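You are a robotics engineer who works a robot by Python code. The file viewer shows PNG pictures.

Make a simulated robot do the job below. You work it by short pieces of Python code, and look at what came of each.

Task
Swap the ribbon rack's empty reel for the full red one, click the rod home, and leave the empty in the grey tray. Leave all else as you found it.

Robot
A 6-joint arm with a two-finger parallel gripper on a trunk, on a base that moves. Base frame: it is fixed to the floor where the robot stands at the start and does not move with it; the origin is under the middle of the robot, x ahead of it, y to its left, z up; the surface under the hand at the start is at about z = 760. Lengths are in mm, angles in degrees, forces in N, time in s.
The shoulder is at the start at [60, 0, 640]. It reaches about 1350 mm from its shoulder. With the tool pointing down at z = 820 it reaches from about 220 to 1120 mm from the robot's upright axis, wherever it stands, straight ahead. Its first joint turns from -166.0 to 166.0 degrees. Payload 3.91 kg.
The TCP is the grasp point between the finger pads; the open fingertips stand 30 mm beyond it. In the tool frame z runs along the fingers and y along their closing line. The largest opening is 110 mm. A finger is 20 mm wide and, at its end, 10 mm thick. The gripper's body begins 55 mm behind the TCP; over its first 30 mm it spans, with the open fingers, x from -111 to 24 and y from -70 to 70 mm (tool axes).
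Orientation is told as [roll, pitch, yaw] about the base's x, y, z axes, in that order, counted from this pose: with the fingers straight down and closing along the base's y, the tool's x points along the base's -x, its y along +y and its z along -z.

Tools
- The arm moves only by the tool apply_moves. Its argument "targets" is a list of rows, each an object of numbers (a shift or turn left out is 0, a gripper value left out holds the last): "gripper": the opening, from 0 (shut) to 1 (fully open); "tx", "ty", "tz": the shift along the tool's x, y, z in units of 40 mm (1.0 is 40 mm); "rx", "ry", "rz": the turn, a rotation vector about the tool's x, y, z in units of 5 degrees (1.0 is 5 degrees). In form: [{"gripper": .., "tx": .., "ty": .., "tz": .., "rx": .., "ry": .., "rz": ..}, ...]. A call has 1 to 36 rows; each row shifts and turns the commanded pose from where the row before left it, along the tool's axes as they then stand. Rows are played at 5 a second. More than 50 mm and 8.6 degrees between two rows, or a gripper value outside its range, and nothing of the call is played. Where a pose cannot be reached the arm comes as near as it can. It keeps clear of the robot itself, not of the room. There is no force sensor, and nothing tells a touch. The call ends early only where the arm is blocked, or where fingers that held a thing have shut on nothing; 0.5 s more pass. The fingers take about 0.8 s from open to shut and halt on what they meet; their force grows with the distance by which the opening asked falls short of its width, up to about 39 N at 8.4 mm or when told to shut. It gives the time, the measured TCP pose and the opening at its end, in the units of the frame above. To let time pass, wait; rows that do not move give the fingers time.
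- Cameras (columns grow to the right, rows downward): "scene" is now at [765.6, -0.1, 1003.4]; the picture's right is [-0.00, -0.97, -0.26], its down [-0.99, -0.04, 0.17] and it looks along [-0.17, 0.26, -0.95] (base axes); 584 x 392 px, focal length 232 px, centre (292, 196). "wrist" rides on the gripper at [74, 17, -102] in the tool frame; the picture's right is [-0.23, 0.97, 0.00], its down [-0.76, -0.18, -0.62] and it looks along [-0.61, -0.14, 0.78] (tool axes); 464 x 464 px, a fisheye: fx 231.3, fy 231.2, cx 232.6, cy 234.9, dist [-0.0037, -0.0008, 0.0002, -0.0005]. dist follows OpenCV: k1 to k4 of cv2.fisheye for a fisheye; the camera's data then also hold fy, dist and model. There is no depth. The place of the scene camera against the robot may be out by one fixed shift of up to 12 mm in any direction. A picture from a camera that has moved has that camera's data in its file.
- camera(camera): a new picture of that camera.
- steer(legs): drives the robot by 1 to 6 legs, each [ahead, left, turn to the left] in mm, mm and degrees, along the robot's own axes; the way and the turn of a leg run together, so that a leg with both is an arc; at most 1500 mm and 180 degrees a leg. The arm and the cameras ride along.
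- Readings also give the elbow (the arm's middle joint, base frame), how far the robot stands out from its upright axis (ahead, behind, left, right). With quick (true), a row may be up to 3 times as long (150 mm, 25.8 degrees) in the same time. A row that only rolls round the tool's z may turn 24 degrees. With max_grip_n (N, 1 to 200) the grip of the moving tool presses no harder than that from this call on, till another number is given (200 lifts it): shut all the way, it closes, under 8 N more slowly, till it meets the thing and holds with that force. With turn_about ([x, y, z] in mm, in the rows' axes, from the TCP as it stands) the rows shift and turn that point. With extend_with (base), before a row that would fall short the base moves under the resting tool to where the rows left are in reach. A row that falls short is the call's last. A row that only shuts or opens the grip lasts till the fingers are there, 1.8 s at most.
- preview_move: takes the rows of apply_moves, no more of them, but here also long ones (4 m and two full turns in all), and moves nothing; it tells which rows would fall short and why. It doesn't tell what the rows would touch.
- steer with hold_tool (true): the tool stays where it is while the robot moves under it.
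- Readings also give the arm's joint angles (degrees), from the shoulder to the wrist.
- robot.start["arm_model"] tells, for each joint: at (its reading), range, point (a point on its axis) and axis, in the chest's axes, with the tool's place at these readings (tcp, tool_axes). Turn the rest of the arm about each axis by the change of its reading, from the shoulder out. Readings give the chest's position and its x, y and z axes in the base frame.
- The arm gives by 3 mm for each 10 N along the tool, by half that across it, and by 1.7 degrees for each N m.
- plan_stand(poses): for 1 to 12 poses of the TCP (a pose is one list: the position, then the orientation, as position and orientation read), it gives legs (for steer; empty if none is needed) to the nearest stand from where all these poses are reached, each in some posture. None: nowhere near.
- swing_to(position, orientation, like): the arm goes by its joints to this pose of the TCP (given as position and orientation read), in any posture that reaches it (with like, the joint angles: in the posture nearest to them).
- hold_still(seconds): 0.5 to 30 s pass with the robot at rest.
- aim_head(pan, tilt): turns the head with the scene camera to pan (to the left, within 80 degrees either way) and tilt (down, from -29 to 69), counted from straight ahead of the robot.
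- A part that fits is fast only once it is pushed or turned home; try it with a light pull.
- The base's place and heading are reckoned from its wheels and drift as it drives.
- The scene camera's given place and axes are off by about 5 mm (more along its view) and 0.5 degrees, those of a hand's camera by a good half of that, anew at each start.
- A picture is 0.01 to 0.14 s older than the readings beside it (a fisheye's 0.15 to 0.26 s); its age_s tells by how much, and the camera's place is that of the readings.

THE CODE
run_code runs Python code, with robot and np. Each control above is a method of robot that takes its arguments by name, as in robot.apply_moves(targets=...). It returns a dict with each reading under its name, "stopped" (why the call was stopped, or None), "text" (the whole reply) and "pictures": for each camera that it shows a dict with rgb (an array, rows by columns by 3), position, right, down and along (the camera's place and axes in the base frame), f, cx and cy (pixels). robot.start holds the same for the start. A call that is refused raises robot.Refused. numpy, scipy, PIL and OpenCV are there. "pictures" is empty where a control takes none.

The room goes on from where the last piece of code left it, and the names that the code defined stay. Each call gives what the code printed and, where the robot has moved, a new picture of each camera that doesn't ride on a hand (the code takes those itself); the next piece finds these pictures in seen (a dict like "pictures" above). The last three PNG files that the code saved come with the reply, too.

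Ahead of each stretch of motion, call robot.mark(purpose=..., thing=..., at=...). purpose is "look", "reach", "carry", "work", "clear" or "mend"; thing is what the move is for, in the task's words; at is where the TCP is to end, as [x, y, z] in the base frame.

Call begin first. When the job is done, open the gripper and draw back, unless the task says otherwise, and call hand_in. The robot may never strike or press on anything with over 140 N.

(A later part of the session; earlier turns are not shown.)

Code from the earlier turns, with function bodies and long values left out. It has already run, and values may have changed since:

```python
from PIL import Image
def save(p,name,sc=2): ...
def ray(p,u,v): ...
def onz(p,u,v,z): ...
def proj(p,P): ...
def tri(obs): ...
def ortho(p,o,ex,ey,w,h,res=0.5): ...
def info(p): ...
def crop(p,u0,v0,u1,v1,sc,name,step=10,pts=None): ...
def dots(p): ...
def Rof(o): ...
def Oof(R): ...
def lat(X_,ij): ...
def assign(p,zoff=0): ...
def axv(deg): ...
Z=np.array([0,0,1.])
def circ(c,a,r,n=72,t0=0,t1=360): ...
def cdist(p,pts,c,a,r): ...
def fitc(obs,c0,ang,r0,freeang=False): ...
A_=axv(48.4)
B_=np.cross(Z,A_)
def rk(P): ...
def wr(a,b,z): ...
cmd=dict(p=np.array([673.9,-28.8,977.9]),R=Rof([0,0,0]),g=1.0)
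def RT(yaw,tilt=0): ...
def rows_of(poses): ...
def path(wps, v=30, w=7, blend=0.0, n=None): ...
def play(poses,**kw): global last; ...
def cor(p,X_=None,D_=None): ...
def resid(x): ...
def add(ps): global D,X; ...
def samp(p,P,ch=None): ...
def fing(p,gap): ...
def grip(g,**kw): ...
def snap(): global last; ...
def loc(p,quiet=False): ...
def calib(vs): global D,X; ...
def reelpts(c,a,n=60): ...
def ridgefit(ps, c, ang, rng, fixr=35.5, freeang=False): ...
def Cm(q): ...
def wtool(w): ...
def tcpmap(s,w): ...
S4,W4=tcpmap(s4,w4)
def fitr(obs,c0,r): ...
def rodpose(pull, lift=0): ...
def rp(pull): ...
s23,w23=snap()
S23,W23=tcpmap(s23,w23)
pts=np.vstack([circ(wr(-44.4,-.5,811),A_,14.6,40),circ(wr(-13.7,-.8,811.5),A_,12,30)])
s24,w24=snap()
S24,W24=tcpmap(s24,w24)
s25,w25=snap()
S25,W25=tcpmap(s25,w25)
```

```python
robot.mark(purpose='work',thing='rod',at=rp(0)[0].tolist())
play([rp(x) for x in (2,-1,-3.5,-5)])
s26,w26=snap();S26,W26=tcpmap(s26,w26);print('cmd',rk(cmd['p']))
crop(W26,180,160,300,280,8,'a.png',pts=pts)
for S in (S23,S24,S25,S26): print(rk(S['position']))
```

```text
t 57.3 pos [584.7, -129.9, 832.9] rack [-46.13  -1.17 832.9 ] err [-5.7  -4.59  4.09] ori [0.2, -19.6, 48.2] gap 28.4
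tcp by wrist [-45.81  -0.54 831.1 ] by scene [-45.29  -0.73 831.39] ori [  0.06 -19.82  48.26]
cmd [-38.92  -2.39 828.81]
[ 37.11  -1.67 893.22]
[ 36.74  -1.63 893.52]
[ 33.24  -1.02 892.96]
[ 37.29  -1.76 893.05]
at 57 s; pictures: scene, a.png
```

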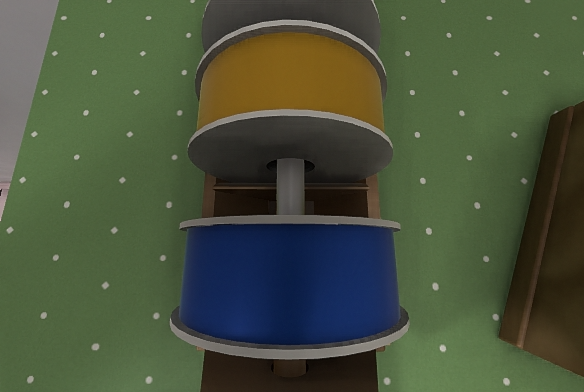

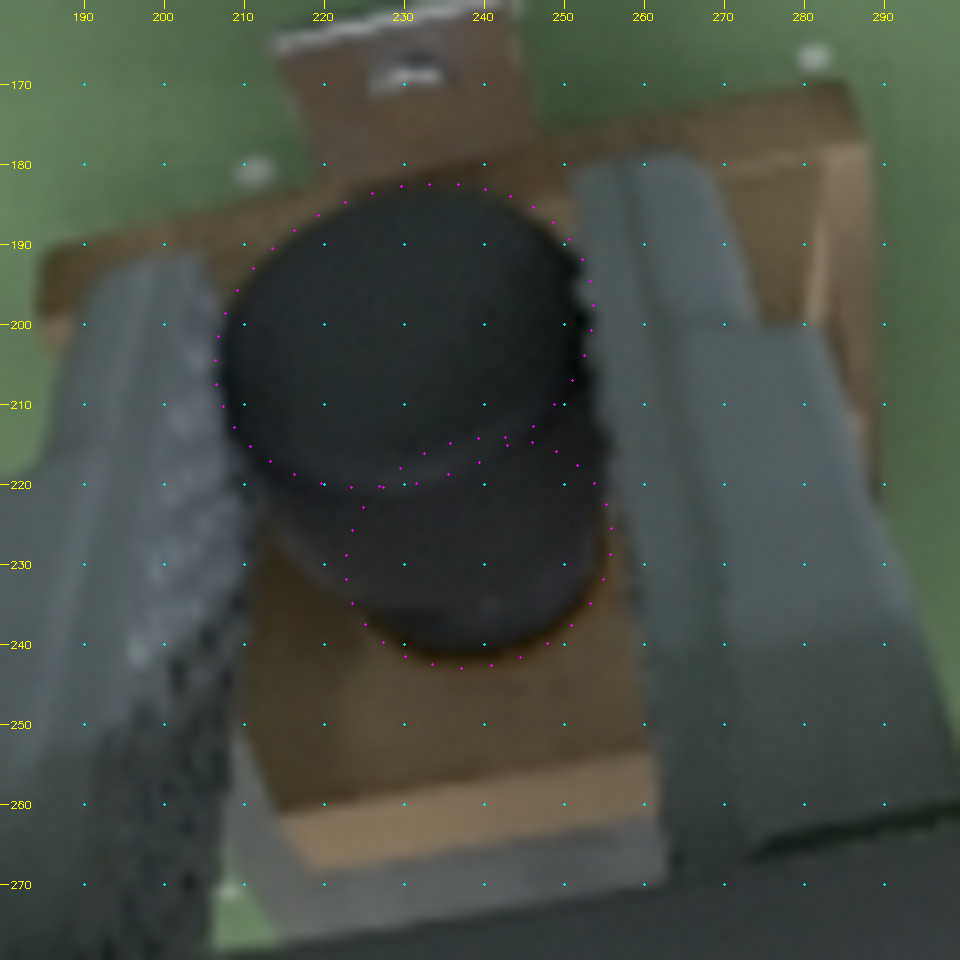

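```python
robot.mark(purpose='work',thing='rod',at=rp(1.9)[0].tolist())
play([rp(x) for x in (-2,.5,1.9,1.9,1.9)])
s27,w27=snap();S27,W27=tcpmap(s27,w27);print('cmd',rk(cmd['p']),rk(S27['position']))
if rk(S27['position'])[0]>36.5:
    robot.mark(purpose='clear',thing='rod',at=wr(-60,0,940).tolist())
    grip(0.45)
    s28,w28=snap();S28,W28=tcpmap(s28,w28);print(rk(S28['position']))
    crop(W28,180,160,300,280,8,'a.png',pts=pts)
    ims=[ortho(p,wr(-30,0,811),B_,np.cos(np.radians(35))*A_+np.sin(np.radians(35))*Z,70,70,0.12) for p in (W4,W28)]
    Image.fromarray((255*(np.hstack(ims)/255.)**.6).astype(np.uint8)).save('b.png')
```

```text
t 58.4 pos [584.6, -130.0, 832.8] rack [-46.27  -1.17 832.8 ] err [-1.21  0.47  3.99] ori [0.0, -19.9, 48.2] gap 28.4
tcp by wrist [-45.87  -0.5  831.06] by scene [-45.55  -0.71 831.54] ori [ -0.   -19.96  48.27]
cmd [-45.82  -2.39 828.81] [ 36.88  -1.69 893.4 ]
t 59.3 pos [584.8, -129.5, 831.1] rack [-45.77  -0.98 831.1 ] err [-1.01  0.97  2.29] ori [0.1, -19.9, 48.2] gap 49.2
tcp by wrist [-46.95   0.7  829.75] by scene [-46.34  -0.19 829.89] ori [  0.04 -20.03  48.23]
[ 36.02  -1.26 891.86]
at 59 s; pictures: scene, a.png, b.png
```

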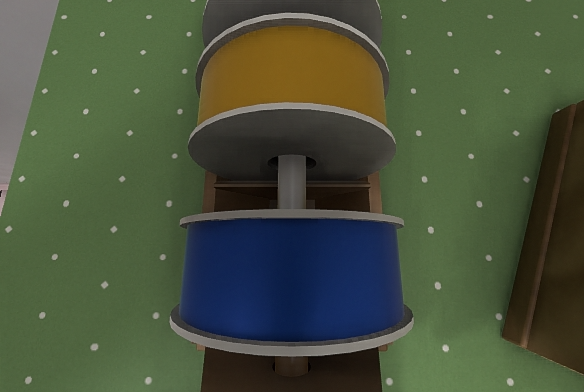

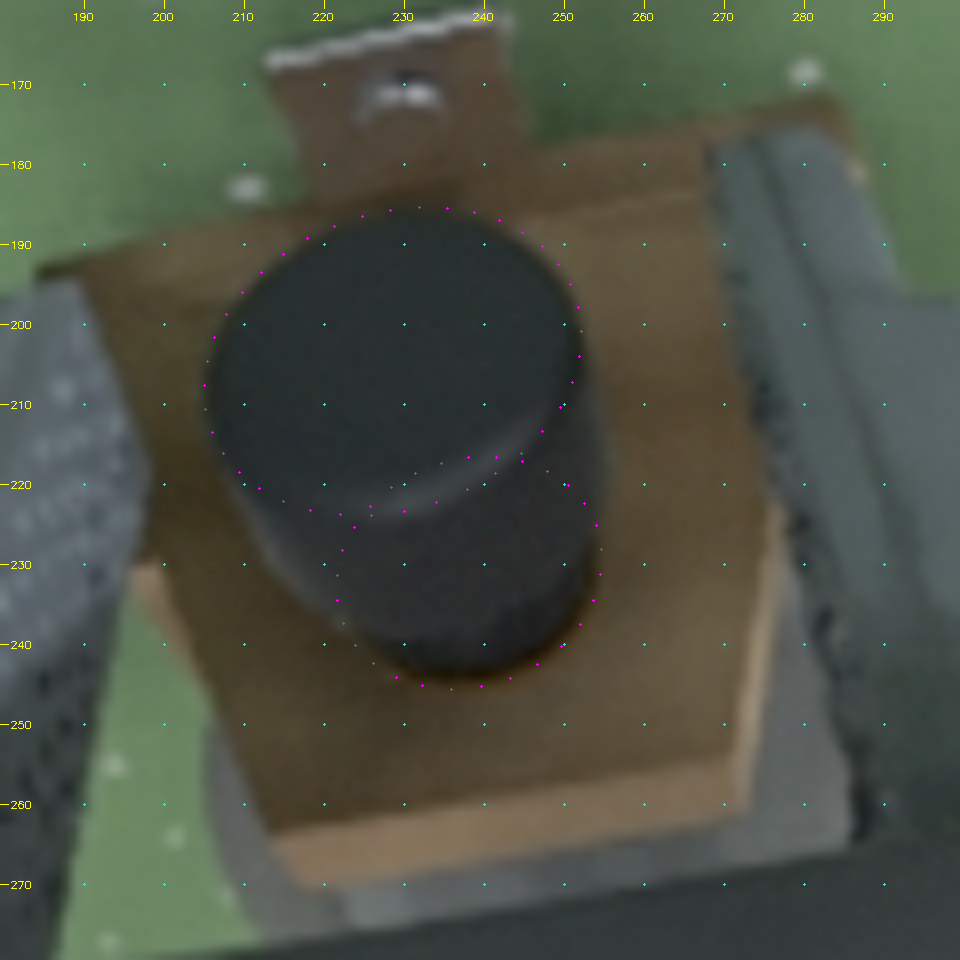

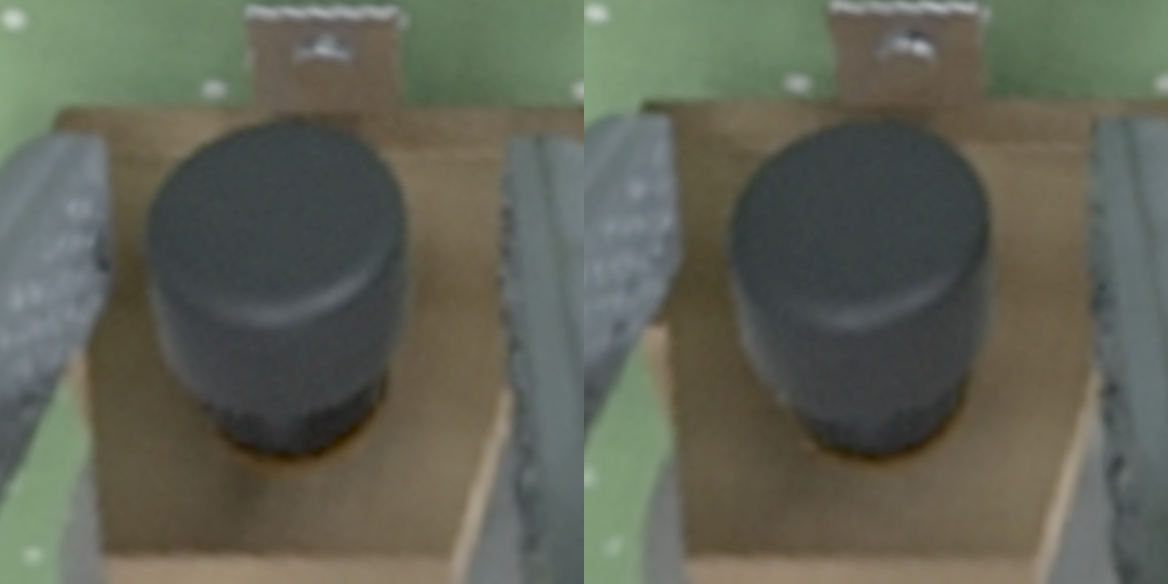

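```python
endp=wr(-25,0,990)
robot.mark(purpose='clear',thing='rod',at=endp.tolist())
play(path([(cmd['p']+Z*50-A_*2,RT(48.3,19),0.5),(endp,RT(48.3,6),1.0)],v=32,blend=.7))
s29,w29=snap();S29,W29=tcpmap(s29,w29)
crop(S29,180,0,584,392,3,'a.png',step=1000);save(w29,'b.png')
for i in range(4): print(i,ridgefit([S29],wr(30.5+48*i,-.6,810.3),48.4,[(-60,60)])[0][:3])
```

```text
t 61.2 pos [595.4, -113.0, 992.4] rack [-26.39   2.04 992.4 ] err [-2.45  0.32  2.4 ] ori [0.1, -6.1, 48.3] gap 110.0
tcp by wrist [-26.54   2.6  991.6 ] by scene [-27.54   2.11 991.93] ori [ 0.04 -6.17 48.25]
0 [ -2.94  -0.56 -13.35]
1 [  6.2   -6.27 -94.5 ]
2 [ 1.07 -0.37 -4.46]
3 [ 1.78 -0.36 -2.67]
at 61 s; pictures: scene, a.png, b.png
```

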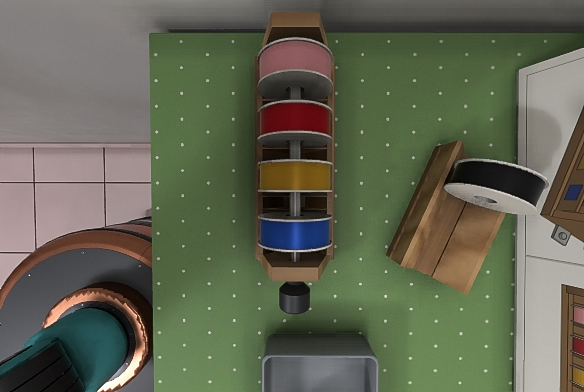

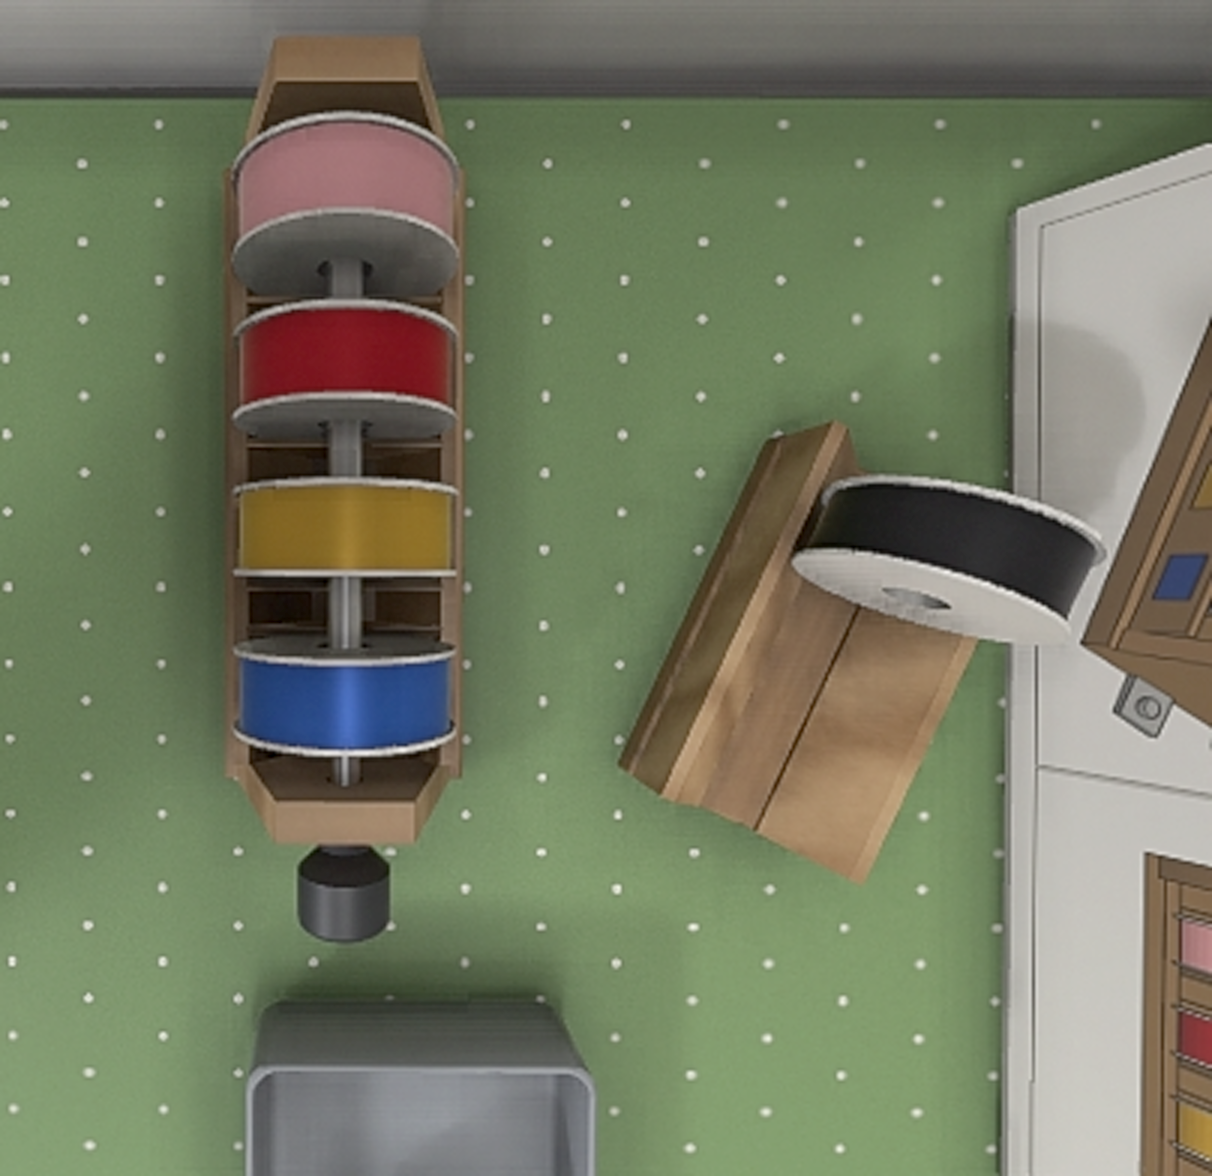

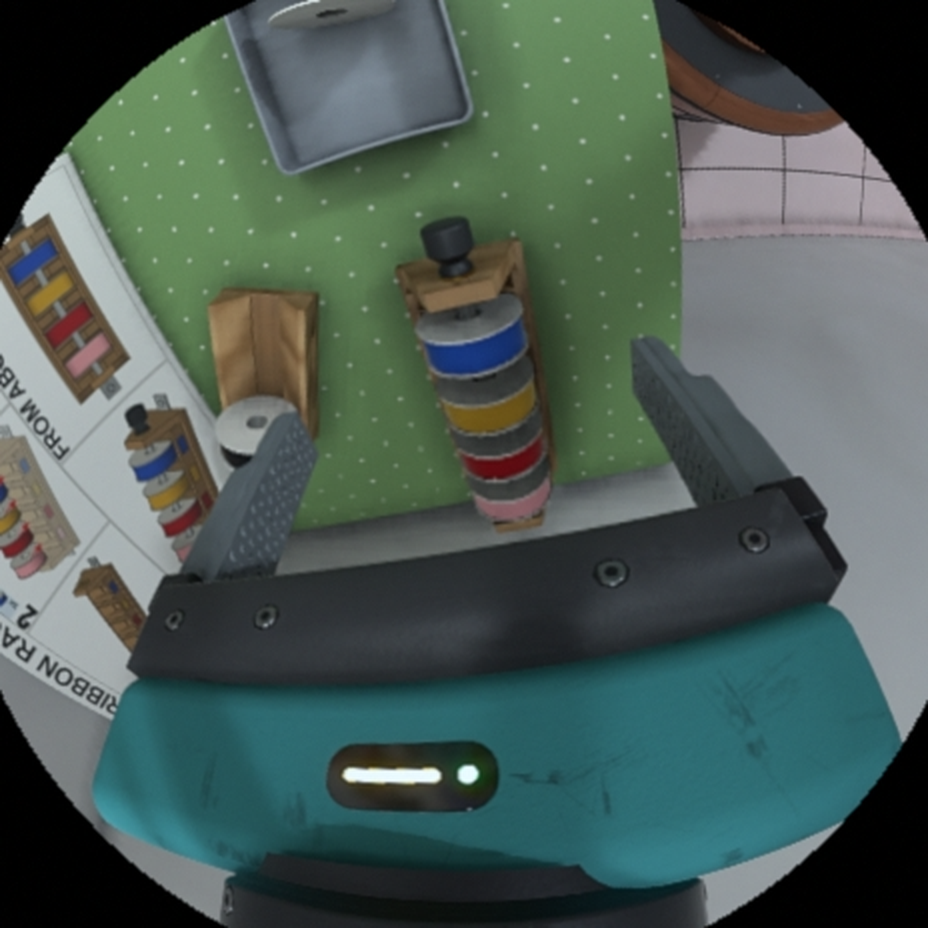

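Request:
hand_in()

```text
Handed in.
```

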